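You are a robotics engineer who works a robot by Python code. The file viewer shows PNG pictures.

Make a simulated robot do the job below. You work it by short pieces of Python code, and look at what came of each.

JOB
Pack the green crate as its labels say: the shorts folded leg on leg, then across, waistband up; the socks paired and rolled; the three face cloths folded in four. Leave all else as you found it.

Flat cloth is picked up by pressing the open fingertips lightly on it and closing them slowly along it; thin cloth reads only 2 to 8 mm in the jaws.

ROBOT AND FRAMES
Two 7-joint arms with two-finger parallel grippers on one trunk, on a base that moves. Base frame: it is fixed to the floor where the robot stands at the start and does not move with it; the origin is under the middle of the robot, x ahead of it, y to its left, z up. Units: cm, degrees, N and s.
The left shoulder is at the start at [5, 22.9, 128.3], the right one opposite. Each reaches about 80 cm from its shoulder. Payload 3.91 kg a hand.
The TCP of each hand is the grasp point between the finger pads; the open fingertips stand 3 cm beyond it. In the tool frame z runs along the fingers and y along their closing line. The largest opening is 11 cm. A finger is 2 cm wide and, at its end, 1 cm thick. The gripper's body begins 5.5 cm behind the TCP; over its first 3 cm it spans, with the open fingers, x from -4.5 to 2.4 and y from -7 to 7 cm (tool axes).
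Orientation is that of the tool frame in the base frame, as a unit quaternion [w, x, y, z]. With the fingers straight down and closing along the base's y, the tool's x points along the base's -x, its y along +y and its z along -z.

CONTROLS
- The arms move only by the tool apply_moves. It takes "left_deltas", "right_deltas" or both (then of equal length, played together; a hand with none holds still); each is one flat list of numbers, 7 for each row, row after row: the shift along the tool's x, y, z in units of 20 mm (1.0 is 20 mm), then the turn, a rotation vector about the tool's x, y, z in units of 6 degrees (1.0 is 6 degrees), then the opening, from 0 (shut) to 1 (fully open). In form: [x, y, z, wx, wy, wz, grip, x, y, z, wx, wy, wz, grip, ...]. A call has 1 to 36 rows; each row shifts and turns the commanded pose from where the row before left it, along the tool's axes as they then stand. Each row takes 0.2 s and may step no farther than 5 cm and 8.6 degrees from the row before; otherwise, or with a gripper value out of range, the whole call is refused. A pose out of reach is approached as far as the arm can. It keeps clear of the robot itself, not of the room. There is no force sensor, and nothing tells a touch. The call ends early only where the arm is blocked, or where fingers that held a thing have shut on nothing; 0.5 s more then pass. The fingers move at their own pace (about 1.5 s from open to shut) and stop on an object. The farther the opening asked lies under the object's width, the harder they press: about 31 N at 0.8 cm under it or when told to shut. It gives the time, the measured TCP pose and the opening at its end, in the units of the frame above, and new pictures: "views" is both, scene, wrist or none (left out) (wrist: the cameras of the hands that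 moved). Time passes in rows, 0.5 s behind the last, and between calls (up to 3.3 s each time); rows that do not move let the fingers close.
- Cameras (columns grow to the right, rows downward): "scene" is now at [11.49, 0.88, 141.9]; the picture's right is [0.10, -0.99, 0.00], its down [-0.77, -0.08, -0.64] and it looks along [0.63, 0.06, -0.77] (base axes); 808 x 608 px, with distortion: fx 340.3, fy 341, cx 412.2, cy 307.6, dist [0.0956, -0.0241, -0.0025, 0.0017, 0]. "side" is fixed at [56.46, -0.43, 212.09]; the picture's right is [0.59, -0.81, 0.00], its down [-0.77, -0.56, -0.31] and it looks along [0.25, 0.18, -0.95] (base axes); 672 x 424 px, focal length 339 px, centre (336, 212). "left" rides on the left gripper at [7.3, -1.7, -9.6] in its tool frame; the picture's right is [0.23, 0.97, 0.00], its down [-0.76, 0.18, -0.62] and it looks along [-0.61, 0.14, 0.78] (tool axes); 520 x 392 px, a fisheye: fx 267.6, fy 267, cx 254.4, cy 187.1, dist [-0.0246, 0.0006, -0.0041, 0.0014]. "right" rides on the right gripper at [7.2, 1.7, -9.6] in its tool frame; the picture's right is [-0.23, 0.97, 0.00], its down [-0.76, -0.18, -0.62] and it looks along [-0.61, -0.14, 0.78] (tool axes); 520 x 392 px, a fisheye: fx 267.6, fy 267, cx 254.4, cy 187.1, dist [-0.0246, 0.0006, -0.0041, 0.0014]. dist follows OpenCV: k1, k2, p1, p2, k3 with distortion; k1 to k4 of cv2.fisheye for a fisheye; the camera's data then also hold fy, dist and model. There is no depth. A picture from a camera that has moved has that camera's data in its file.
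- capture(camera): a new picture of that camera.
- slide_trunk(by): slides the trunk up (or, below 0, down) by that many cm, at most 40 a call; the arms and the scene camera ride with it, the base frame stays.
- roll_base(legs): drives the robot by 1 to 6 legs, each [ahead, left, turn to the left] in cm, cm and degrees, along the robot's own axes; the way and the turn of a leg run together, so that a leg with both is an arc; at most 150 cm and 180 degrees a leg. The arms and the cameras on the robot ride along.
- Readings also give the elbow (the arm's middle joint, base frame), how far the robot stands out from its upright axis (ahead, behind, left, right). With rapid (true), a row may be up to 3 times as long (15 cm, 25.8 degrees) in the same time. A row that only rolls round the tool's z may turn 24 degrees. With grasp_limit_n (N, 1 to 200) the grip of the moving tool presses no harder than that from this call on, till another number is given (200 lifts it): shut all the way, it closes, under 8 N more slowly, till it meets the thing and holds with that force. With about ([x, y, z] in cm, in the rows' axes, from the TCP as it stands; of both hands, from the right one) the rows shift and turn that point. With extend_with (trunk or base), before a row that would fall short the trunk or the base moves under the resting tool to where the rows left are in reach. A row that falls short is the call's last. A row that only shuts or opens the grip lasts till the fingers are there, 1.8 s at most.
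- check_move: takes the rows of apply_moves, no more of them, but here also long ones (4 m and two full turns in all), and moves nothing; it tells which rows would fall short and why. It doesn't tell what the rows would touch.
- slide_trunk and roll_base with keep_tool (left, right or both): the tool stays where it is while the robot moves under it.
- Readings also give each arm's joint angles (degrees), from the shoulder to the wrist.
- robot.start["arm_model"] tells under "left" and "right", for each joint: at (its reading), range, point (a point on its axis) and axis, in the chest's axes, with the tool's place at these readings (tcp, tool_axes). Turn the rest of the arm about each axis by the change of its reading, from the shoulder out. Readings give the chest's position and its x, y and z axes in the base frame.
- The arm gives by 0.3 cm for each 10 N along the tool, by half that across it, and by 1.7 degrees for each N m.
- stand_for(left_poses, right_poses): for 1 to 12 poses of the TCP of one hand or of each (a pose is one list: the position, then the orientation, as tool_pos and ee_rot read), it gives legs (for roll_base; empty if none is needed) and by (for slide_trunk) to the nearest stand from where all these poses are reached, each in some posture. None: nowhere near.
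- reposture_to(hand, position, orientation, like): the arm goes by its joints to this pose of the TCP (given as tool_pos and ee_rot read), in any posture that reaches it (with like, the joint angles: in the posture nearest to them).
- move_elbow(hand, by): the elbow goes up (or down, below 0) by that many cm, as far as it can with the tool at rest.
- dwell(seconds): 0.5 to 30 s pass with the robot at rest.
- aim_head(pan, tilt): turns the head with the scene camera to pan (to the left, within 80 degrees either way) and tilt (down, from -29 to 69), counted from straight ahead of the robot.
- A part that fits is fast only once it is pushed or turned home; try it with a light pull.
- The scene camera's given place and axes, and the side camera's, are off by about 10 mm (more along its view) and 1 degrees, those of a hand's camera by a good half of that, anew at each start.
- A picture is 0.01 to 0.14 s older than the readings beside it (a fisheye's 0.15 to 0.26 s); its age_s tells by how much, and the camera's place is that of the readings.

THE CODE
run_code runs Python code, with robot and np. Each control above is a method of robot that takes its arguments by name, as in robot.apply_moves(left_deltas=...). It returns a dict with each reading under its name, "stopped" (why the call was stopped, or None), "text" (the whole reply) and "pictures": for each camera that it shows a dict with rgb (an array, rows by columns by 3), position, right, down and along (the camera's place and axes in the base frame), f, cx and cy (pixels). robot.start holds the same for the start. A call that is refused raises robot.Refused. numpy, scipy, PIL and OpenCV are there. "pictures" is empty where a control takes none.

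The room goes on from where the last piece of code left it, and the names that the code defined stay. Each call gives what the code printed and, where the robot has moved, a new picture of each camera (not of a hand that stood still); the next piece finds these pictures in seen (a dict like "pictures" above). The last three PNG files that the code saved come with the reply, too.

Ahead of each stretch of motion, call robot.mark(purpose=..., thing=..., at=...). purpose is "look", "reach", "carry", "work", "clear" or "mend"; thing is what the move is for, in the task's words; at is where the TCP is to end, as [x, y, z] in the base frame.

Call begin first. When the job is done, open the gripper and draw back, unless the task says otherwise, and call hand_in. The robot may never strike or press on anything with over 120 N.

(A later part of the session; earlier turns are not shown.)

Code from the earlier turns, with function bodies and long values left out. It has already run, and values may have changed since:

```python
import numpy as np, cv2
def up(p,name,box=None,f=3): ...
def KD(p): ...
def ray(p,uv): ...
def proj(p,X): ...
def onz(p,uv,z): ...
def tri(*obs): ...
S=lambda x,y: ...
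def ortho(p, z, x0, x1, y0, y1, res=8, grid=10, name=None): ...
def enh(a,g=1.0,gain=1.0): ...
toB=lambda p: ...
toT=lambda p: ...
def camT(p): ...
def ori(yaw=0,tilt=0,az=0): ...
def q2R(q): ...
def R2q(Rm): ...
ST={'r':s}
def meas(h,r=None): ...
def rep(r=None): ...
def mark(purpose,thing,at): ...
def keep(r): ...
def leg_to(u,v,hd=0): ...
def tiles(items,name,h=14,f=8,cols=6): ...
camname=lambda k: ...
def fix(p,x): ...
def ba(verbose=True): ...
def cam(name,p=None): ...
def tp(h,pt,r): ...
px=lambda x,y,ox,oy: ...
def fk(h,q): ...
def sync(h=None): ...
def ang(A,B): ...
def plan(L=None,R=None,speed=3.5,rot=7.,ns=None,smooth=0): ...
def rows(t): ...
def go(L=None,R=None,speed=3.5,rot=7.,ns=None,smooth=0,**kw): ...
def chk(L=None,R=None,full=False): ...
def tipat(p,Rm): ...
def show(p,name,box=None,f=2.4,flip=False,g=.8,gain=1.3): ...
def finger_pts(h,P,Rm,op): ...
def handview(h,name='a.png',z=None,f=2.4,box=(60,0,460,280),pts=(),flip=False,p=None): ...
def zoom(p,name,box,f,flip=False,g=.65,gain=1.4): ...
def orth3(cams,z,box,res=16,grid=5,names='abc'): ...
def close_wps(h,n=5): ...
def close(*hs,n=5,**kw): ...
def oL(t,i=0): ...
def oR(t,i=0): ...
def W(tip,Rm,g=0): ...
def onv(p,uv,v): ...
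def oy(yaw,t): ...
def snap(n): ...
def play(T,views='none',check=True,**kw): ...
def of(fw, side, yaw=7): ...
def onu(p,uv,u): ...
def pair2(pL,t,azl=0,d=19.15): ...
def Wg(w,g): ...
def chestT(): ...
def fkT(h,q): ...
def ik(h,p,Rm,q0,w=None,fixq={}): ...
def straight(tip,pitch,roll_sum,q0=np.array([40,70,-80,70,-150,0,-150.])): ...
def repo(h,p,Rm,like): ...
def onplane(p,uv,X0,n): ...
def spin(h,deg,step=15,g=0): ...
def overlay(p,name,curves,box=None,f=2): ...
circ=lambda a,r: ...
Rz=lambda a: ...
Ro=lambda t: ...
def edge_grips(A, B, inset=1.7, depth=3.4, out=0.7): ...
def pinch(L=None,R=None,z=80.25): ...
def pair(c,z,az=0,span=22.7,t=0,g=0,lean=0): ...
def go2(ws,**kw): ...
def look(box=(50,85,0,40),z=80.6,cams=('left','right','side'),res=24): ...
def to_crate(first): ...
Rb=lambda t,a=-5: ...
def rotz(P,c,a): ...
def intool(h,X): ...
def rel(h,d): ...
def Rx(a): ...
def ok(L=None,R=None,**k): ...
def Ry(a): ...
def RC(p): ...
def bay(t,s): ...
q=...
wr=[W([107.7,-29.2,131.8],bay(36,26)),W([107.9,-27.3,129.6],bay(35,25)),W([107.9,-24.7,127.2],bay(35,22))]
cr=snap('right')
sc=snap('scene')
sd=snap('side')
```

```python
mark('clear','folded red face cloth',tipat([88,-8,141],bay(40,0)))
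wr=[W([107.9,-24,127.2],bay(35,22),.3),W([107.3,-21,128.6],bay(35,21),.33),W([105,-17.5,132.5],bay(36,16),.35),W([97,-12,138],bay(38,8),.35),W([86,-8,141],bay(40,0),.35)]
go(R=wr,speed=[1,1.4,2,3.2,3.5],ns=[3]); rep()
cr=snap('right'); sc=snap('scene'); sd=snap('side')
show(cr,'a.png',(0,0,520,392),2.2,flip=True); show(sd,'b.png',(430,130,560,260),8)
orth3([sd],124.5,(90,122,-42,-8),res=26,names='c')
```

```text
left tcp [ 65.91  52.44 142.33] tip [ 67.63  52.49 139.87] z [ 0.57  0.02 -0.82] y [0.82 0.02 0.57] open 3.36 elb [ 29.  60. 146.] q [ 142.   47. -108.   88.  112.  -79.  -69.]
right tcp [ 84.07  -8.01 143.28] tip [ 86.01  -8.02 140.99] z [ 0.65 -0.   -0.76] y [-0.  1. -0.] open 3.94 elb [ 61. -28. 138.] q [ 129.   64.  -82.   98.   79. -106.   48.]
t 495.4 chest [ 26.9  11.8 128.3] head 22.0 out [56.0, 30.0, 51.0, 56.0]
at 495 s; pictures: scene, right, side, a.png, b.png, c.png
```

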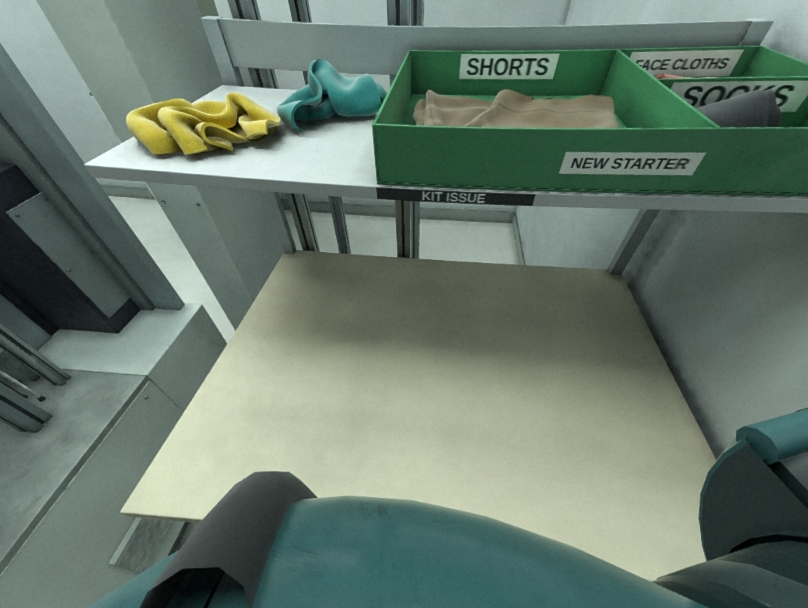

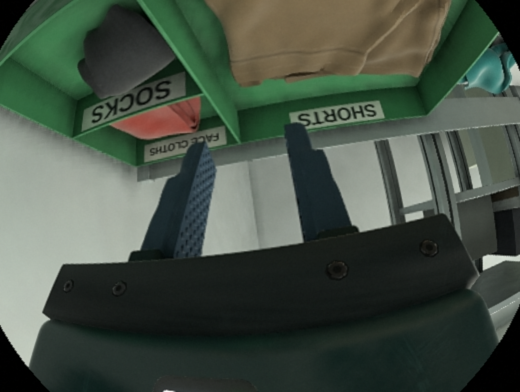

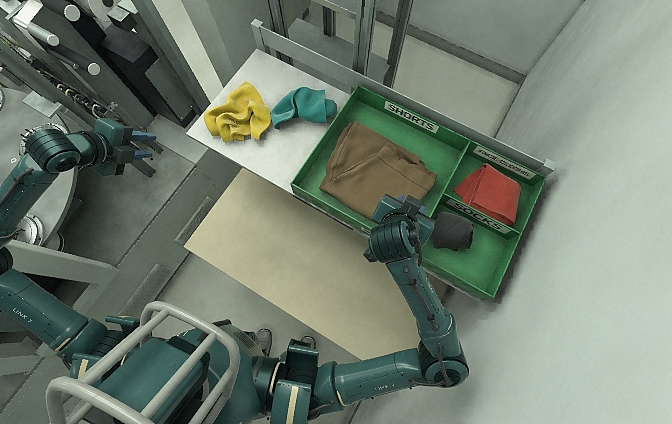

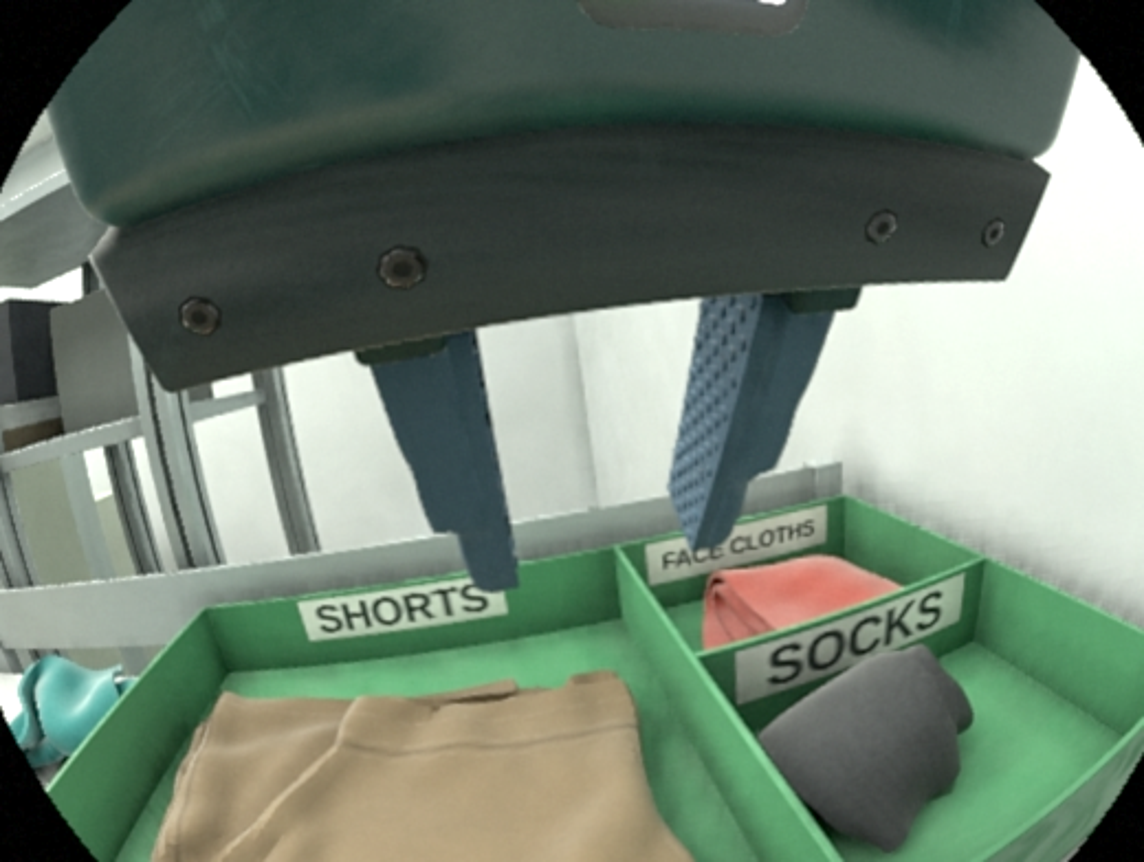

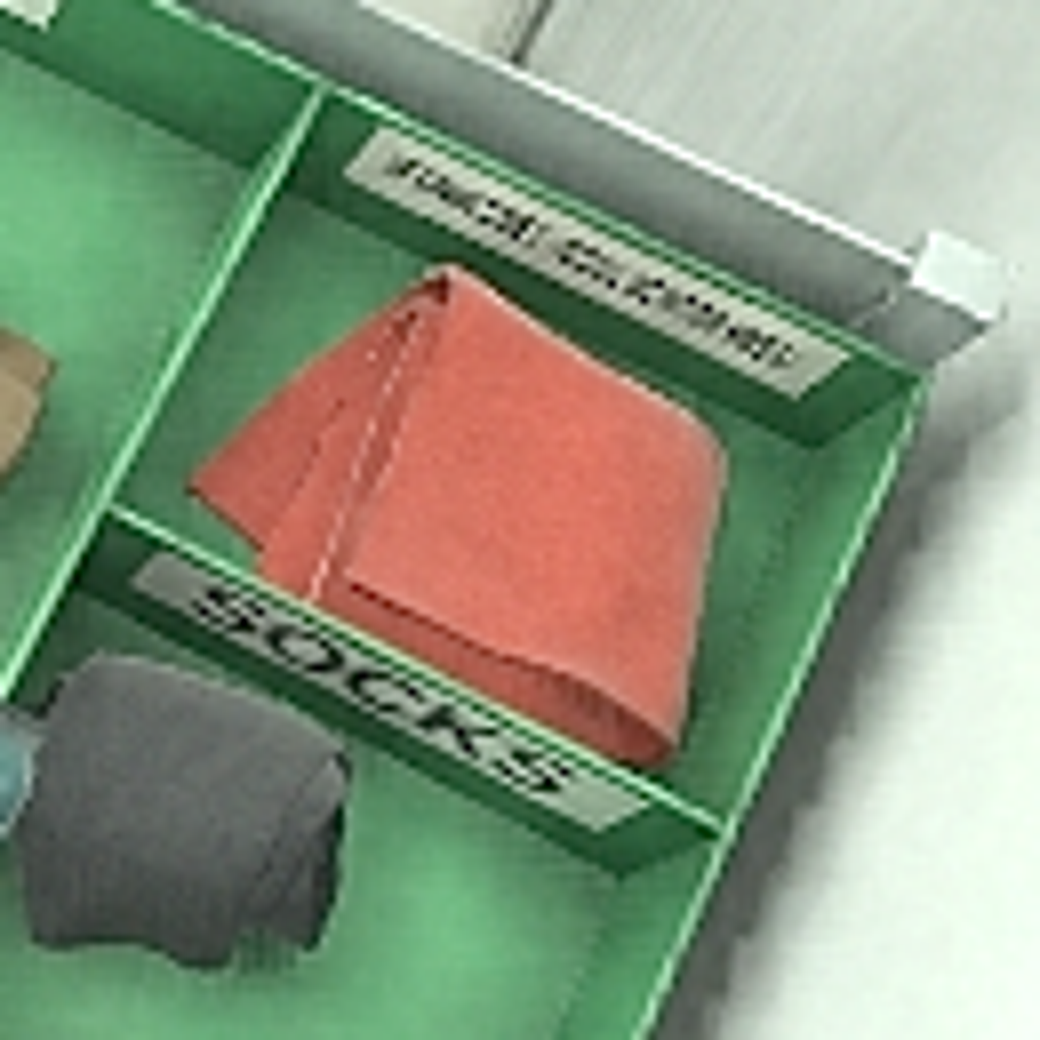

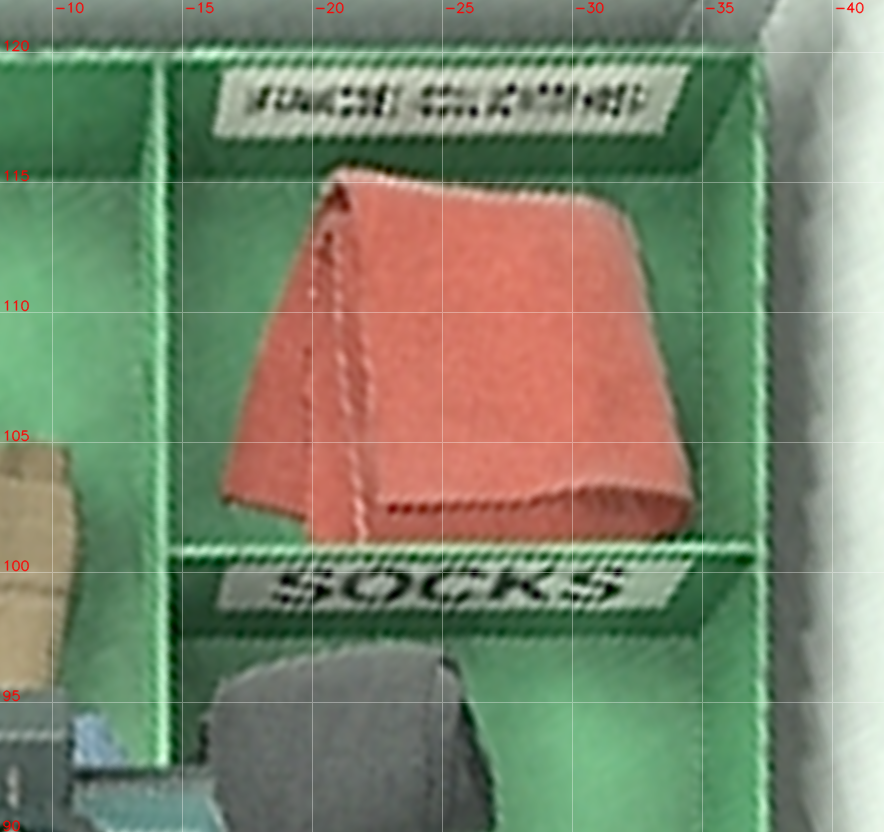

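```python
def bay2(t,s=0,yaw=180): return Rx(-s)@ori(yaw,t,0)
wr=[W([93,-12,139.5],bay2(37,0,90),.4),W([102.5,-20,133.5],bay2(34,0,175),.45),W([104,-21.5,131],bay2(32),.45)]
print(ok(R=wr,rot=8.4))
q=np.array(ST['r']['right_joint angles'])
for w in wr+[W([105.3,-22,123.7],bay2(29))]:
    s=ik('right',w[0],w[1],q); print(s); q=s[0]
```

```text
(True, 'every row is in reach')
(array([128.,  62., -88.,  80.,  78., -99., -55.]), np.float64(0.0), np.float64(0.0), array([ 62., -27., 138.]))
(array([ 120.,   58.,  -92.,   52.,   80.,  -85., -162.]), np.float64(0.0), np.float64(0.0), array([ 64., -25., 138.]))
(array([ 117.,   55.,  -92.,   44.,   81.,  -83., -172.]), np.float64(0.0), np.float64(0.0), array([ 65., -24., 137.]))
(array([ 113.,   56., -101.,   43.,   89.,  -76., -172.]), np.float64(0.03), np.float64(0.1), array([ 66., -24., 135.]))
at 495 s; pictures: scene, side
```

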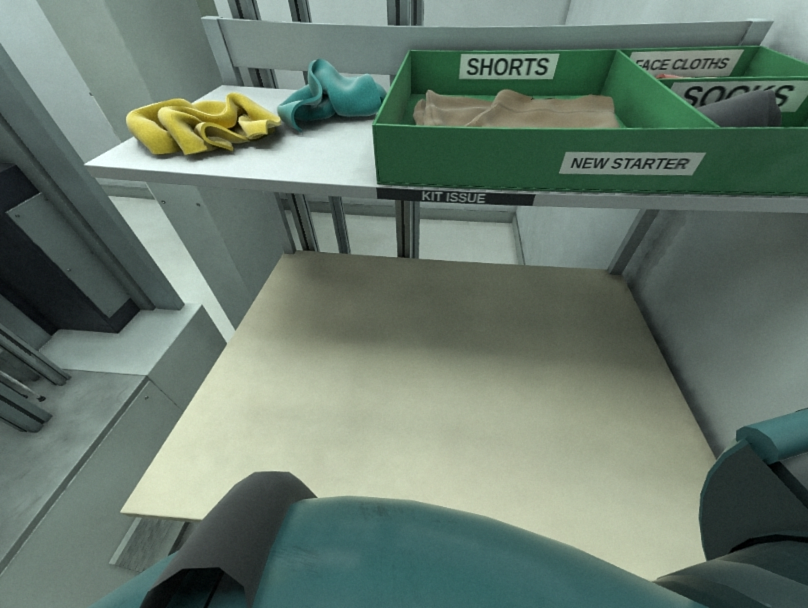

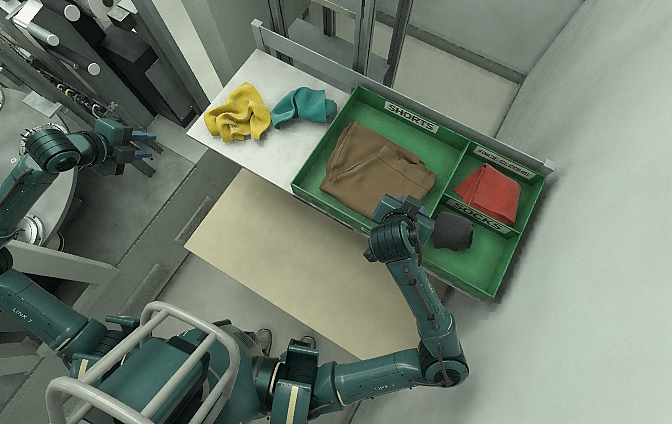

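```python
def bay3(t,s=0,a=-10): return Rz(a)@Rx(-s)@ori(180,t,0)
wr=[W([93,-12,139.5],Rz(-5)@bay2(37,0,90),.4),W([102.5,-20,133.5],bay3(34),.45),W([104,-21.5,131],bay3(32),.45)]
q=np.array(ST['r']['right_joint angles'])
for w in wr+[W([105.3,-22,123.7],bay3(29))]:
    s=ik('right',w[0],w[1],q); print(s); q=s[0]
print(ok(R=wr+[W([105.3,-22,123.7],bay3(29))],rot=8.4))
mark('mend','red face cloth, fanned corners',tipat([105.3,-22,123.7],bay3(29)))
go(R=wr,rot=8.5,speed=[3.5,3.5,2]); rep()
cr=snap('right'); sd=snap('side')
show(cr,'a.png',(0,0,520,392),2.2)
orth3([cr],123.8,(94,120,-38,-10),res=36,names='b')
```

```text
(array([ 129.,   61.,  -90.,   81.,   76., -100.,  -50.]), np.float64(0.0), np.float64(0.0), array([ 62., -27., 139.]))
(array([ 122.,   56.,  -96.,   53.,   77.,  -86., -155.]), np.float64(0.0), np.float64(0.0), array([ 64., -24., 138.]))
(array([ 119.,   54.,  -96.,   46.,   78.,  -84., -160.]), np.float64(0.0), np.float64(0.0), array([ 65., -23., 138.]))
(array([ 111.,   55.,  -97.,   45.,   81.,  -78., -160.]), np.float64(0.0), np.float64(0.0), array([ 66., -23., 135.]))
(True, 'every row is in reach')
left tcp [ 65.89  52.43 142.35] tip [ 67.61  52.48 139.89] z [ 0.57  0.02 -0.82] y [0.82 0.02 0.57] open 3.36 elb [ 29.  60. 146.] q [ 142.   46. -108.   87.  112.  -79.  -70.]
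right tcp [102.39 -21.2  133.62] tip [103.97 -21.47 131.08] z [ 0.53 -0.09 -0.85] y [-0.17 -0.99 -0.  ] open 4.84 elb [ 65. -23. 138.] q [ 119.   54.  -97.   46.   79.  -84. -160.]
t 500.7 chest [ 26.9  11.7 128.2] head 22.0 out [62.0, 30.0, 51.0, 63.0]
at 501 s; pictures: scene, right, side, a.png, b.png
```

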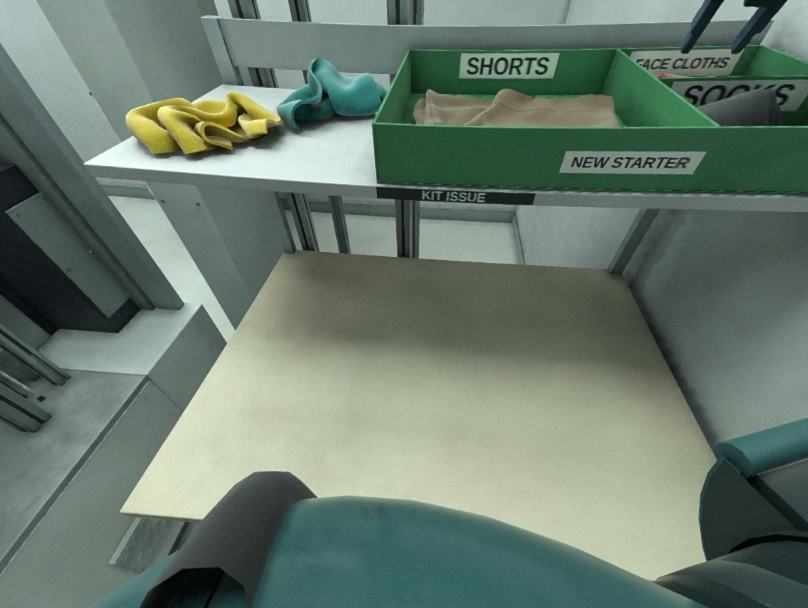

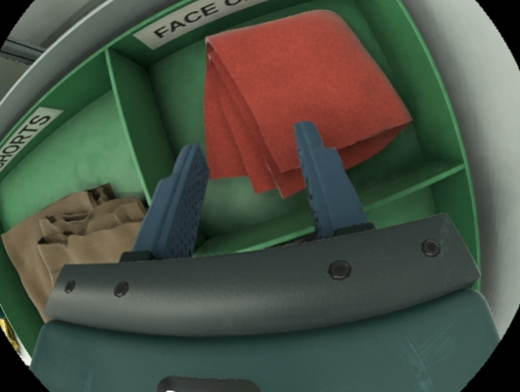

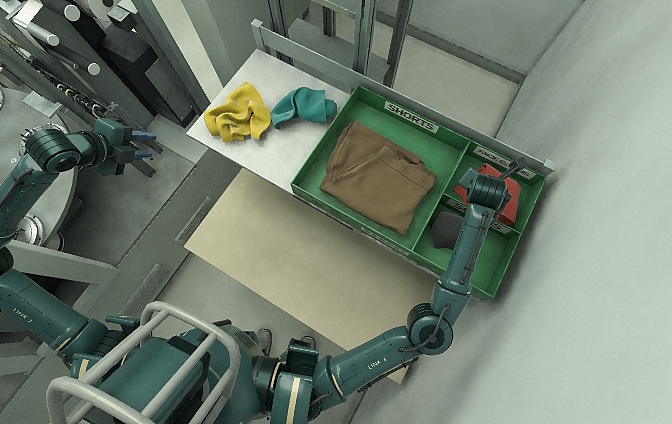

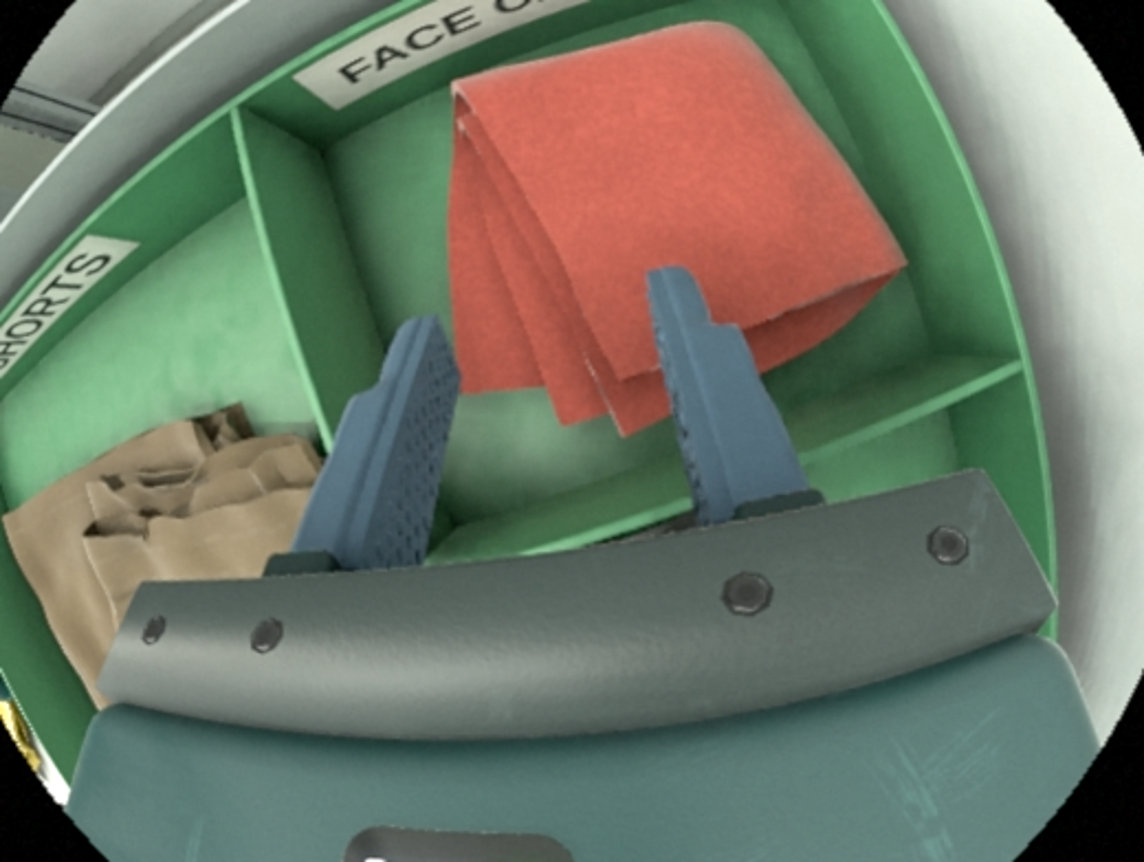

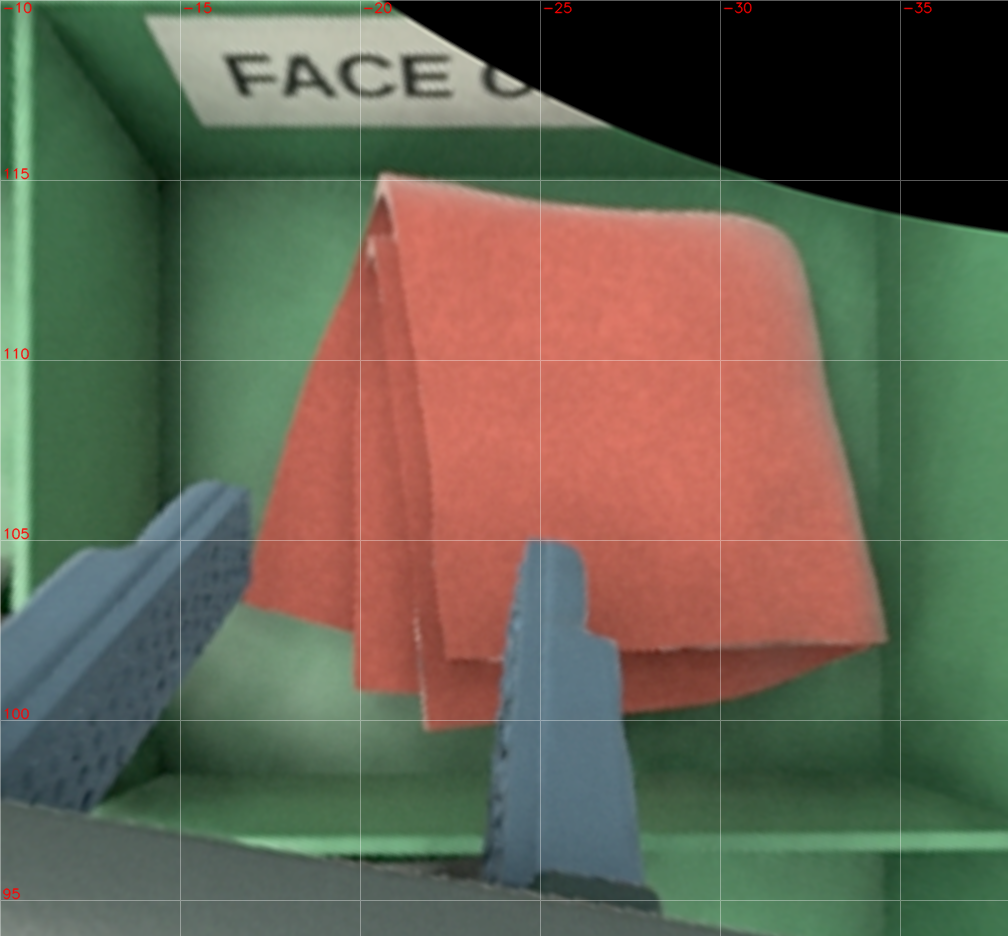

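```python
RM=bay3(25,5.5)
print(ok(R=[W([105.3,-21.9,126.5],RM,.49),W([105.3,-21.9,123.7],RM,.49),W([105.0,-24,123.7],RM,.1),W([105.6,-20,127],RM,.1)]))
go(R=[W([105.3,-21.9,126.3],RM,.49),W([105.3,-21.9,124.0],RM,.49)],speed=[2,.9]); rep()
cr=handview('right','a.png',z=124.0,f=2.6,box=(60,0,460,280))
sc=snap('scene'); show(sc,'c.png',(600,0,808,160),5)
```

```text
(True, 'every row is in reach')
left tcp [ 65.89  52.41 142.35] tip [ 67.61  52.46 139.89] z [ 0.57  0.02 -0.82] y [0.82 0.02 0.57] open 3.36 elb [ 29.  60. 146.] q [ 142.   46. -108.   87.  112.  -79.  -70.]
right tcp [104.13 -21.43 126.84] tip [105.34 -21.92 124.14] z [ 0.4  -0.16 -0.9 ] y [-0.17 -0.98  0.1 ] open 5.45 elb [ 68. -20. 136.] q [ 110.   48.  -97.   34.   79.  -83. -165.]
t 502.3 chest [ 26.9  11.7 128.2] head 22.0 out [63.0, 30.0, 51.0, 64.0]
at 502 s; pictures: scene, right, side, a.png, c.png
```

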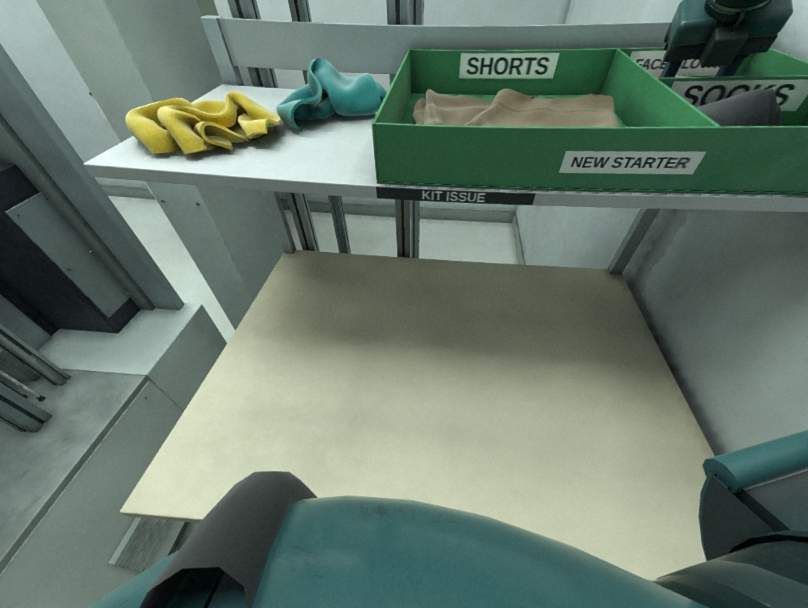

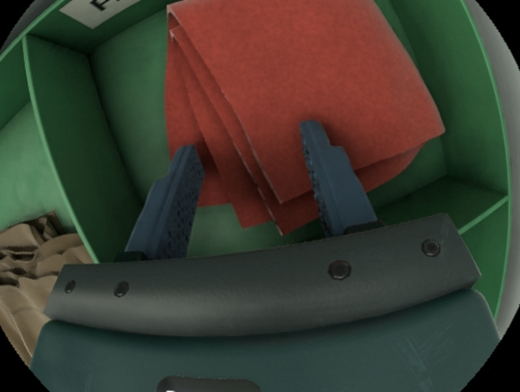

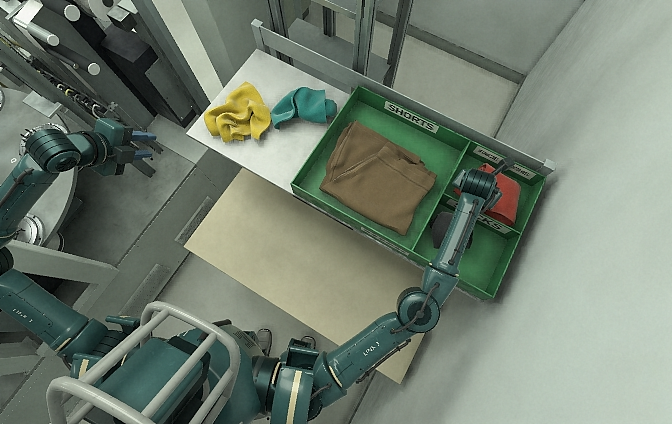

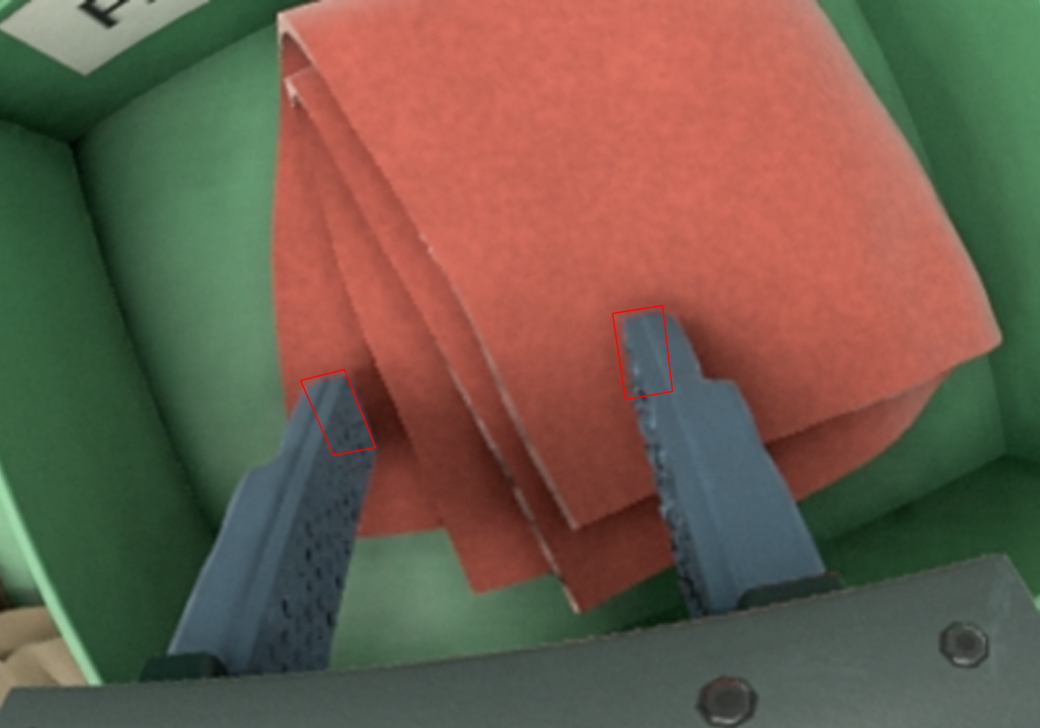

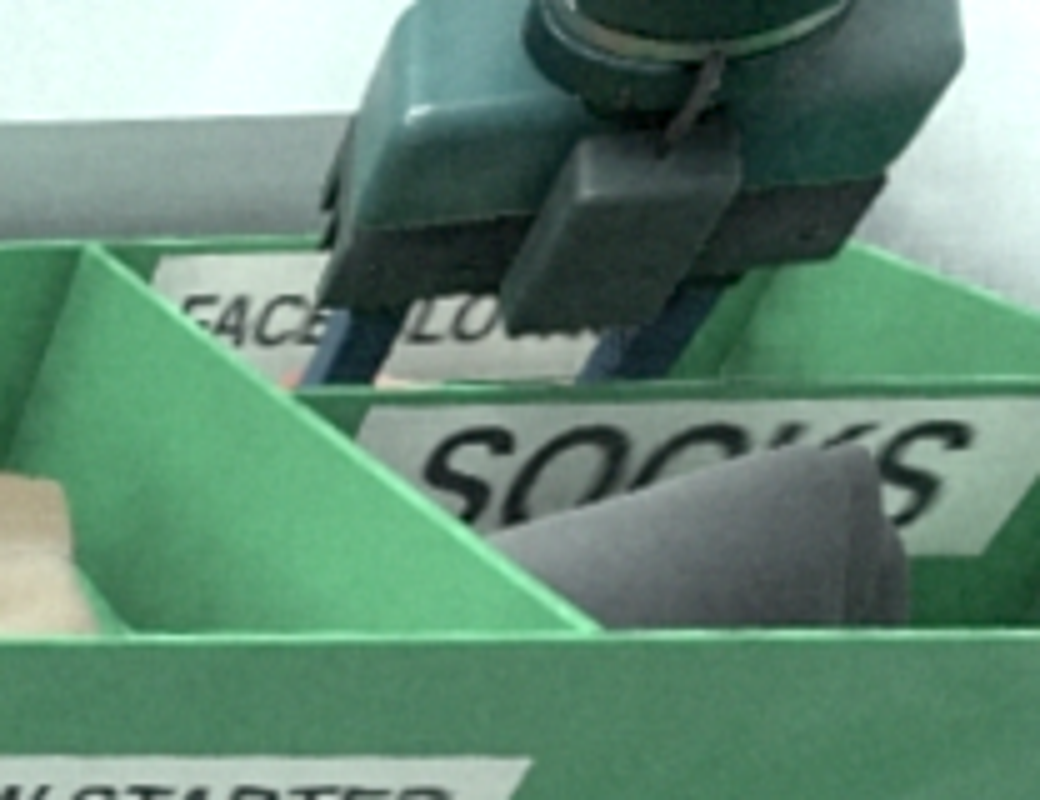

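```python
Rp_=bay3(32); camp=np.array([102.39,-21.2,133.62])+Rp_@(meas('right')[1].T@(cr['position']-meas('right')[0]))
def tri2(c1,X1,c2,uv):
    d1=np.array(X1)-c1; d1/=np.linalg.norm(d1); d2=ray(c2,uv)[0]
    A=np.zeros((3,3));b=np.zeros(3)
    for o,d in((c1,d1),(c2['position'],d2)):
        M=np.eye(3)-np.outer(d,d); A+=M; b+=M@o
    return np.linalg.solve(A,b).round(2)
m=lambda x,y:(x/2.6+60-.5,y/2.6-.5)
g=lambda x,y:[120-y/36,-10-x/36,123.8]
print(camp,cr['position'])
for n,a,b in (('floor far-left',(162,177),(73,145)),('floor near-right',(885,776),(1004,455)),('c2',(354,690),(474,593)),('c3',(426,731),(578,611)),('c4',(447,659),(577,528)),('tube',(888,640),(1001,341)),('spine',(381,173),(279,16))):
    print(n,tri2(camp,g(*a),cr,m(*b)))
```

```text
[103.1 -23.3 144.9] [106.35 -22.65 138.05]
floor far-left [117.12 -12.96 120.1 ]
floor near-right [ 97.77 -36.2  120.77]
c2 [100.66 -19.63 122.23]
c3 [ 99.56 -21.85 122.93]
c4 [101.69 -22.5  123.51]
tube [102.15 -34.71 123.6 ]
spine [116.96 -20.27 120.74]
at 502 s; pictures: none, as the robot has not moved
```

```python
yv=RM[:,1]  # points to the inner (right) finger
t0=np.array([105.3,-21.9,123.8]); t1=t0+yv*(5.4-1.6)/2; t1[2]=123.95
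print(t1)
go(R=[W(t0,RM,.49),W(t1,RM,.145),(None,None,0)],ns=[1,6,1]); rep()
cr=handview('right','a.png',f=2.6,box=(60,0,460,280))
```

```text
[104.97 -23.76 123.95]
left tcp [ 65.83  52.45 142.35] tip [ 67.55  52.5  139.89] z [ 0.57  0.02 -0.82] y [0.82 0.02 0.57] open 3.36 elb [ 29.  60. 146.] q [ 142.   46. -108.   87.  112.  -79.  -70.]
right tcp [103.74 -23.29 126.93] tip [104.96 -23.77 124.23] z [ 0.41 -0.16 -0.9 ] y [-0.17 -0.98  0.1 ] open 0.81 elb [ 67. -21. 136.] q [ 111.   50.  -96.   34.   78.  -83. -167.]
t 504.7 chest [ 26.9  11.8 128.2] head 22.0 out [62.0, 30.0, 51.0, 65.0]
at 505 s; pictures: scene, right, side, a.png
```

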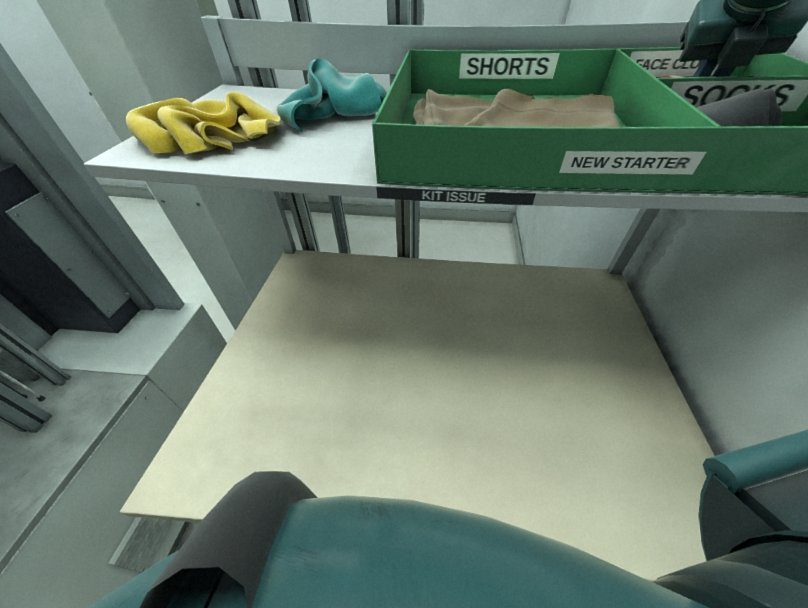

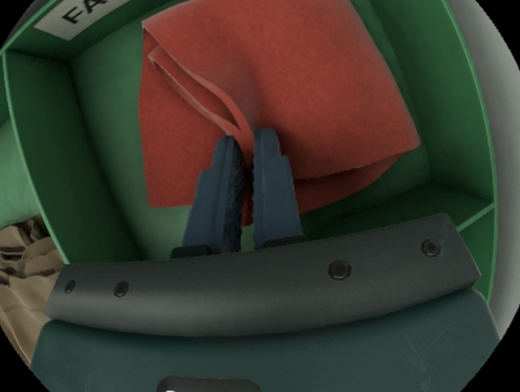

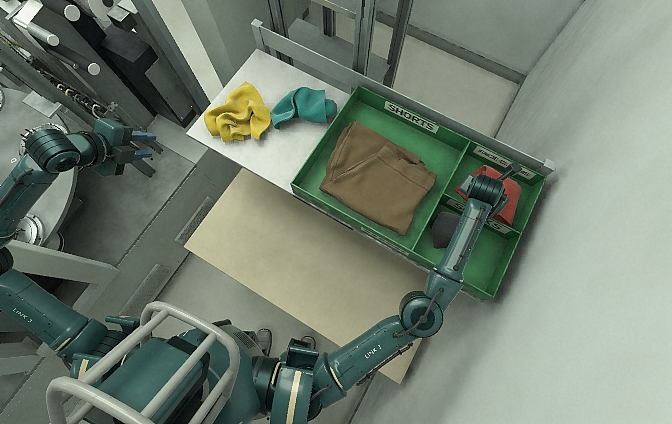

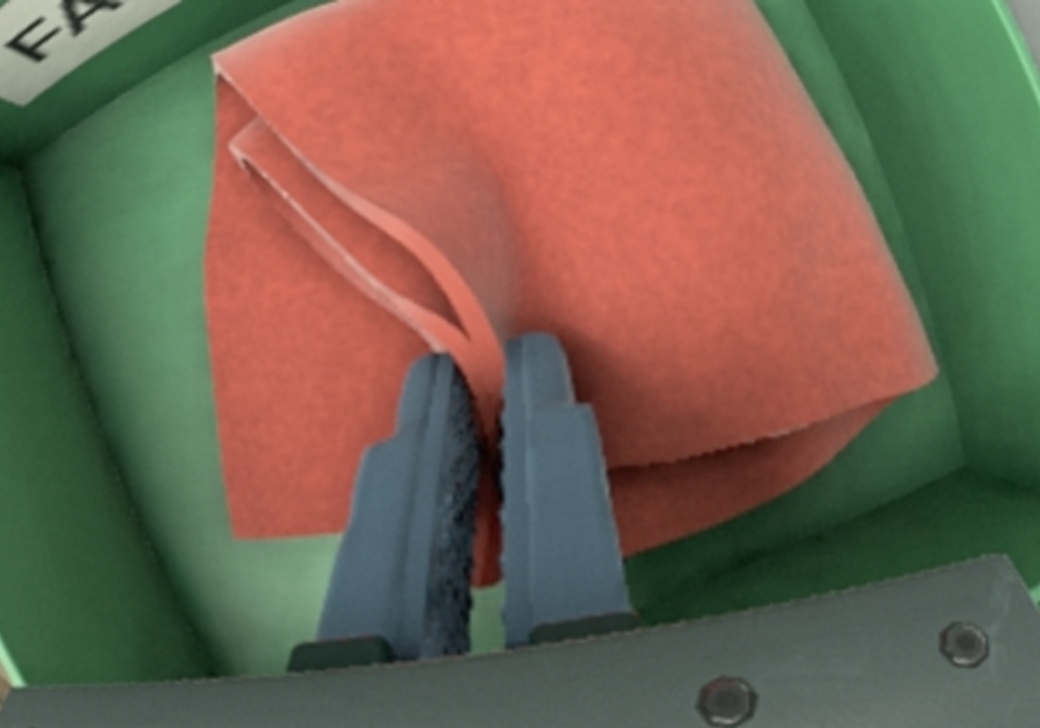

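```python
RM2=bay3(26,10)
go(R=[W([105.0,-23.3,125.8],RM,0),W([105.2,-21.0,126.0],RM2,0)],speed=.9); rep()
cr=handview('right','a.png',f=2.6,box=(60,0,460,280))
orth3([cr],123.8,(94,120,-38,-10),res=36,names='b')
```

```text
left tcp [ 65.9   52.41 142.32] tip [ 67.62  52.46 139.86] z [ 0.57  0.02 -0.82] y [0.82 0.02 0.57] open 3.36 elb [ 29.  60. 146.] q [ 142.   46. -108.   87.  112.  -79.  -70.]
right tcp [104.01 -20.3  128.77] tip [105.24 -20.98 126.12] z [ 0.41 -0.23 -0.88] y [-0.17 -0.97  0.17] open 0.78 elb [ 68. -19. 137.] q [ 112.   46.  -98.   36.   74.  -85. -164.]
t 506.4 chest [ 27.   11.7 128.2] head 22.0 out [64.0, 30.0, 51.0, 62.0]
at 507 s; pictures: scene, right, side, a.png, b.png
```

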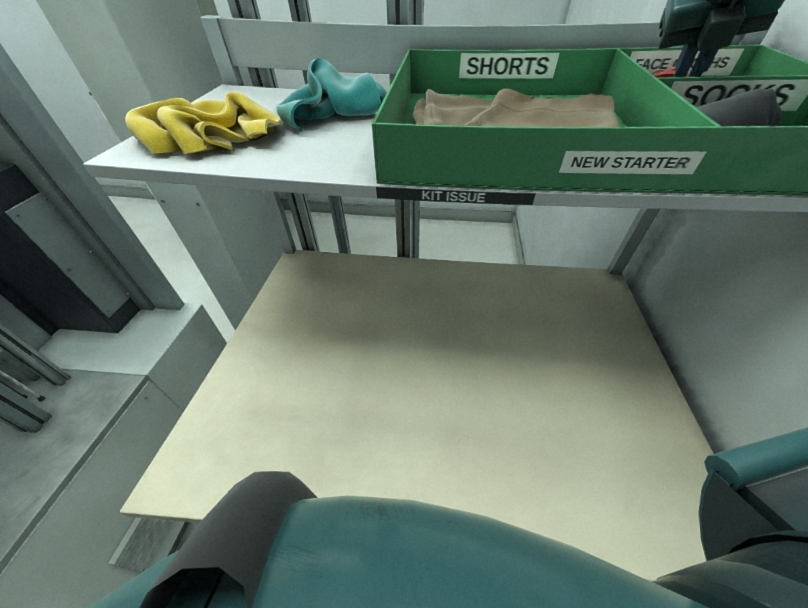

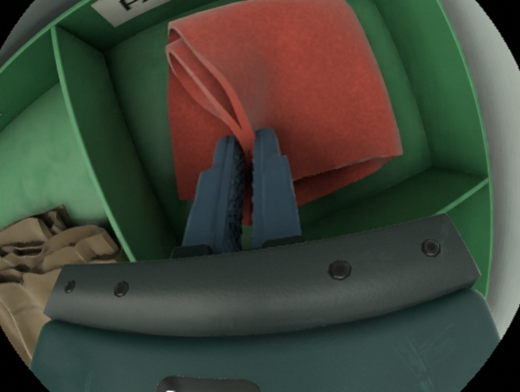

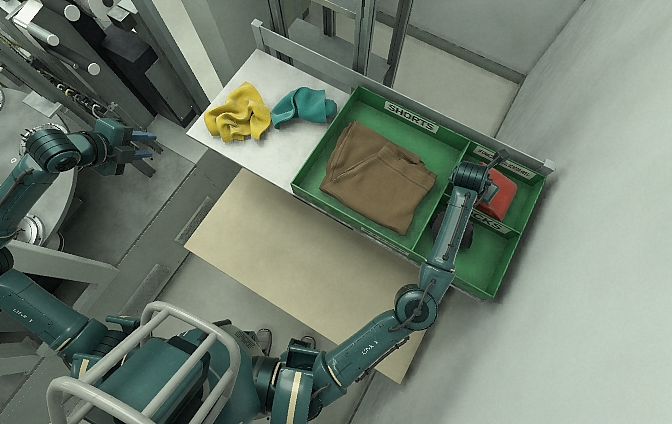

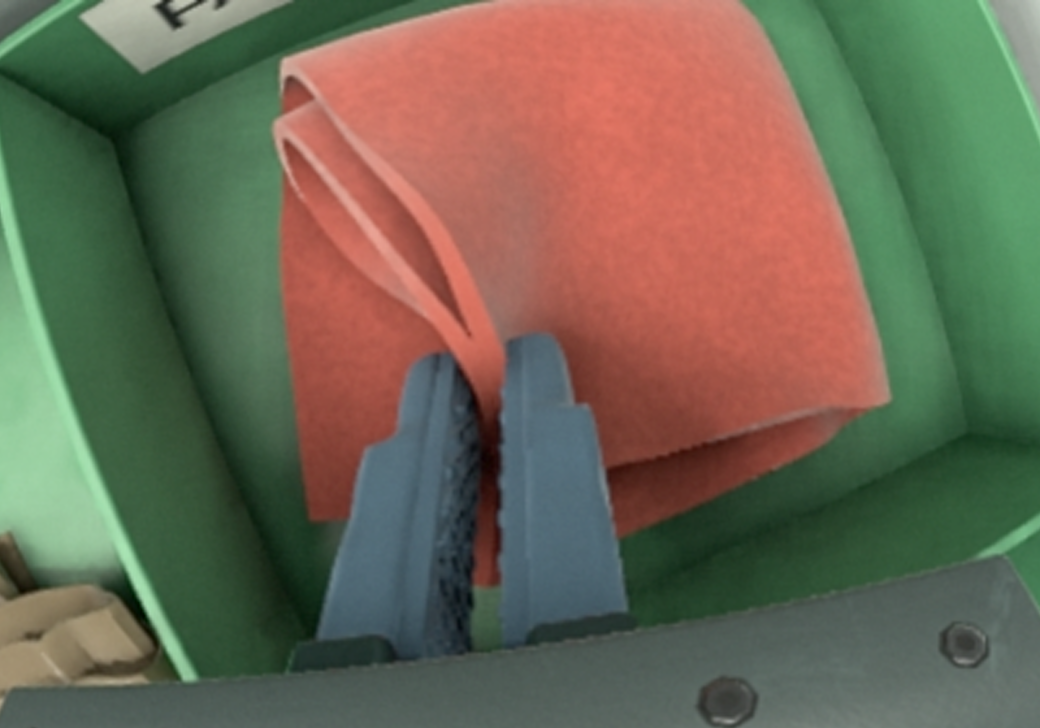

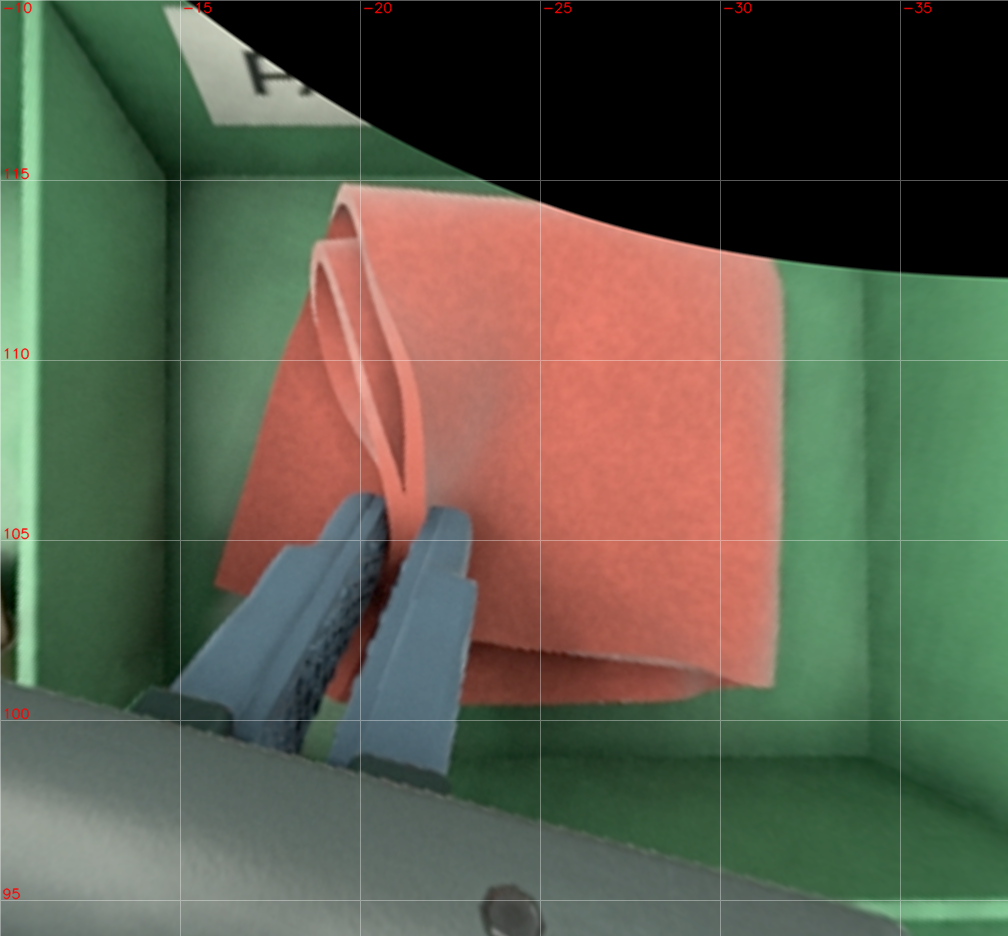

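```python
mark('clear','red face cloth',tipat([103,-20,132.5],bay3(32)))
go(R=[W([105.4,-20.4,126.0],RM2,0),W([105.5,-19.6,126.6],RM2,.3),W([104.8,-18.8,129],bay3(28,6),.36),W([103,-20,132.5],bay3(32),.4)],speed=[.8,1,1.4,2],ns=[1,3]); rep()
cr=snap('right'); show(cr,'a.png',(60,0,460,280),2.6)
orth3([cr],123.8,(94,120,-38,-10),res=36,names='b')
```

```text
left tcp [ 65.86  52.37 142.35] tip [ 67.58  52.42 139.89] z [ 0.57  0.02 -0.82] y [0.82 0.02 0.57] open 3.36 elb [ 29.  60. 146.] q [ 142.   47. -108.   87.  112.  -79.  -70.]
right tcp [101.47 -19.78 135.21] tip [103.04 -20.06 132.67] z [ 0.52 -0.09 -0.85] y [-0.18 -0.98  0.  ] open 4.23 elb [ 65. -23. 138.] q [ 121.   54.  -97.   48.   78.  -86. -157.]
t 508.7 chest [ 26.9  11.7 128.2] head 22.0 out [61.0, 30.0, 51.0, 61.0]
at 509 s; pictures: scene, right, side, a.png, b.png
```

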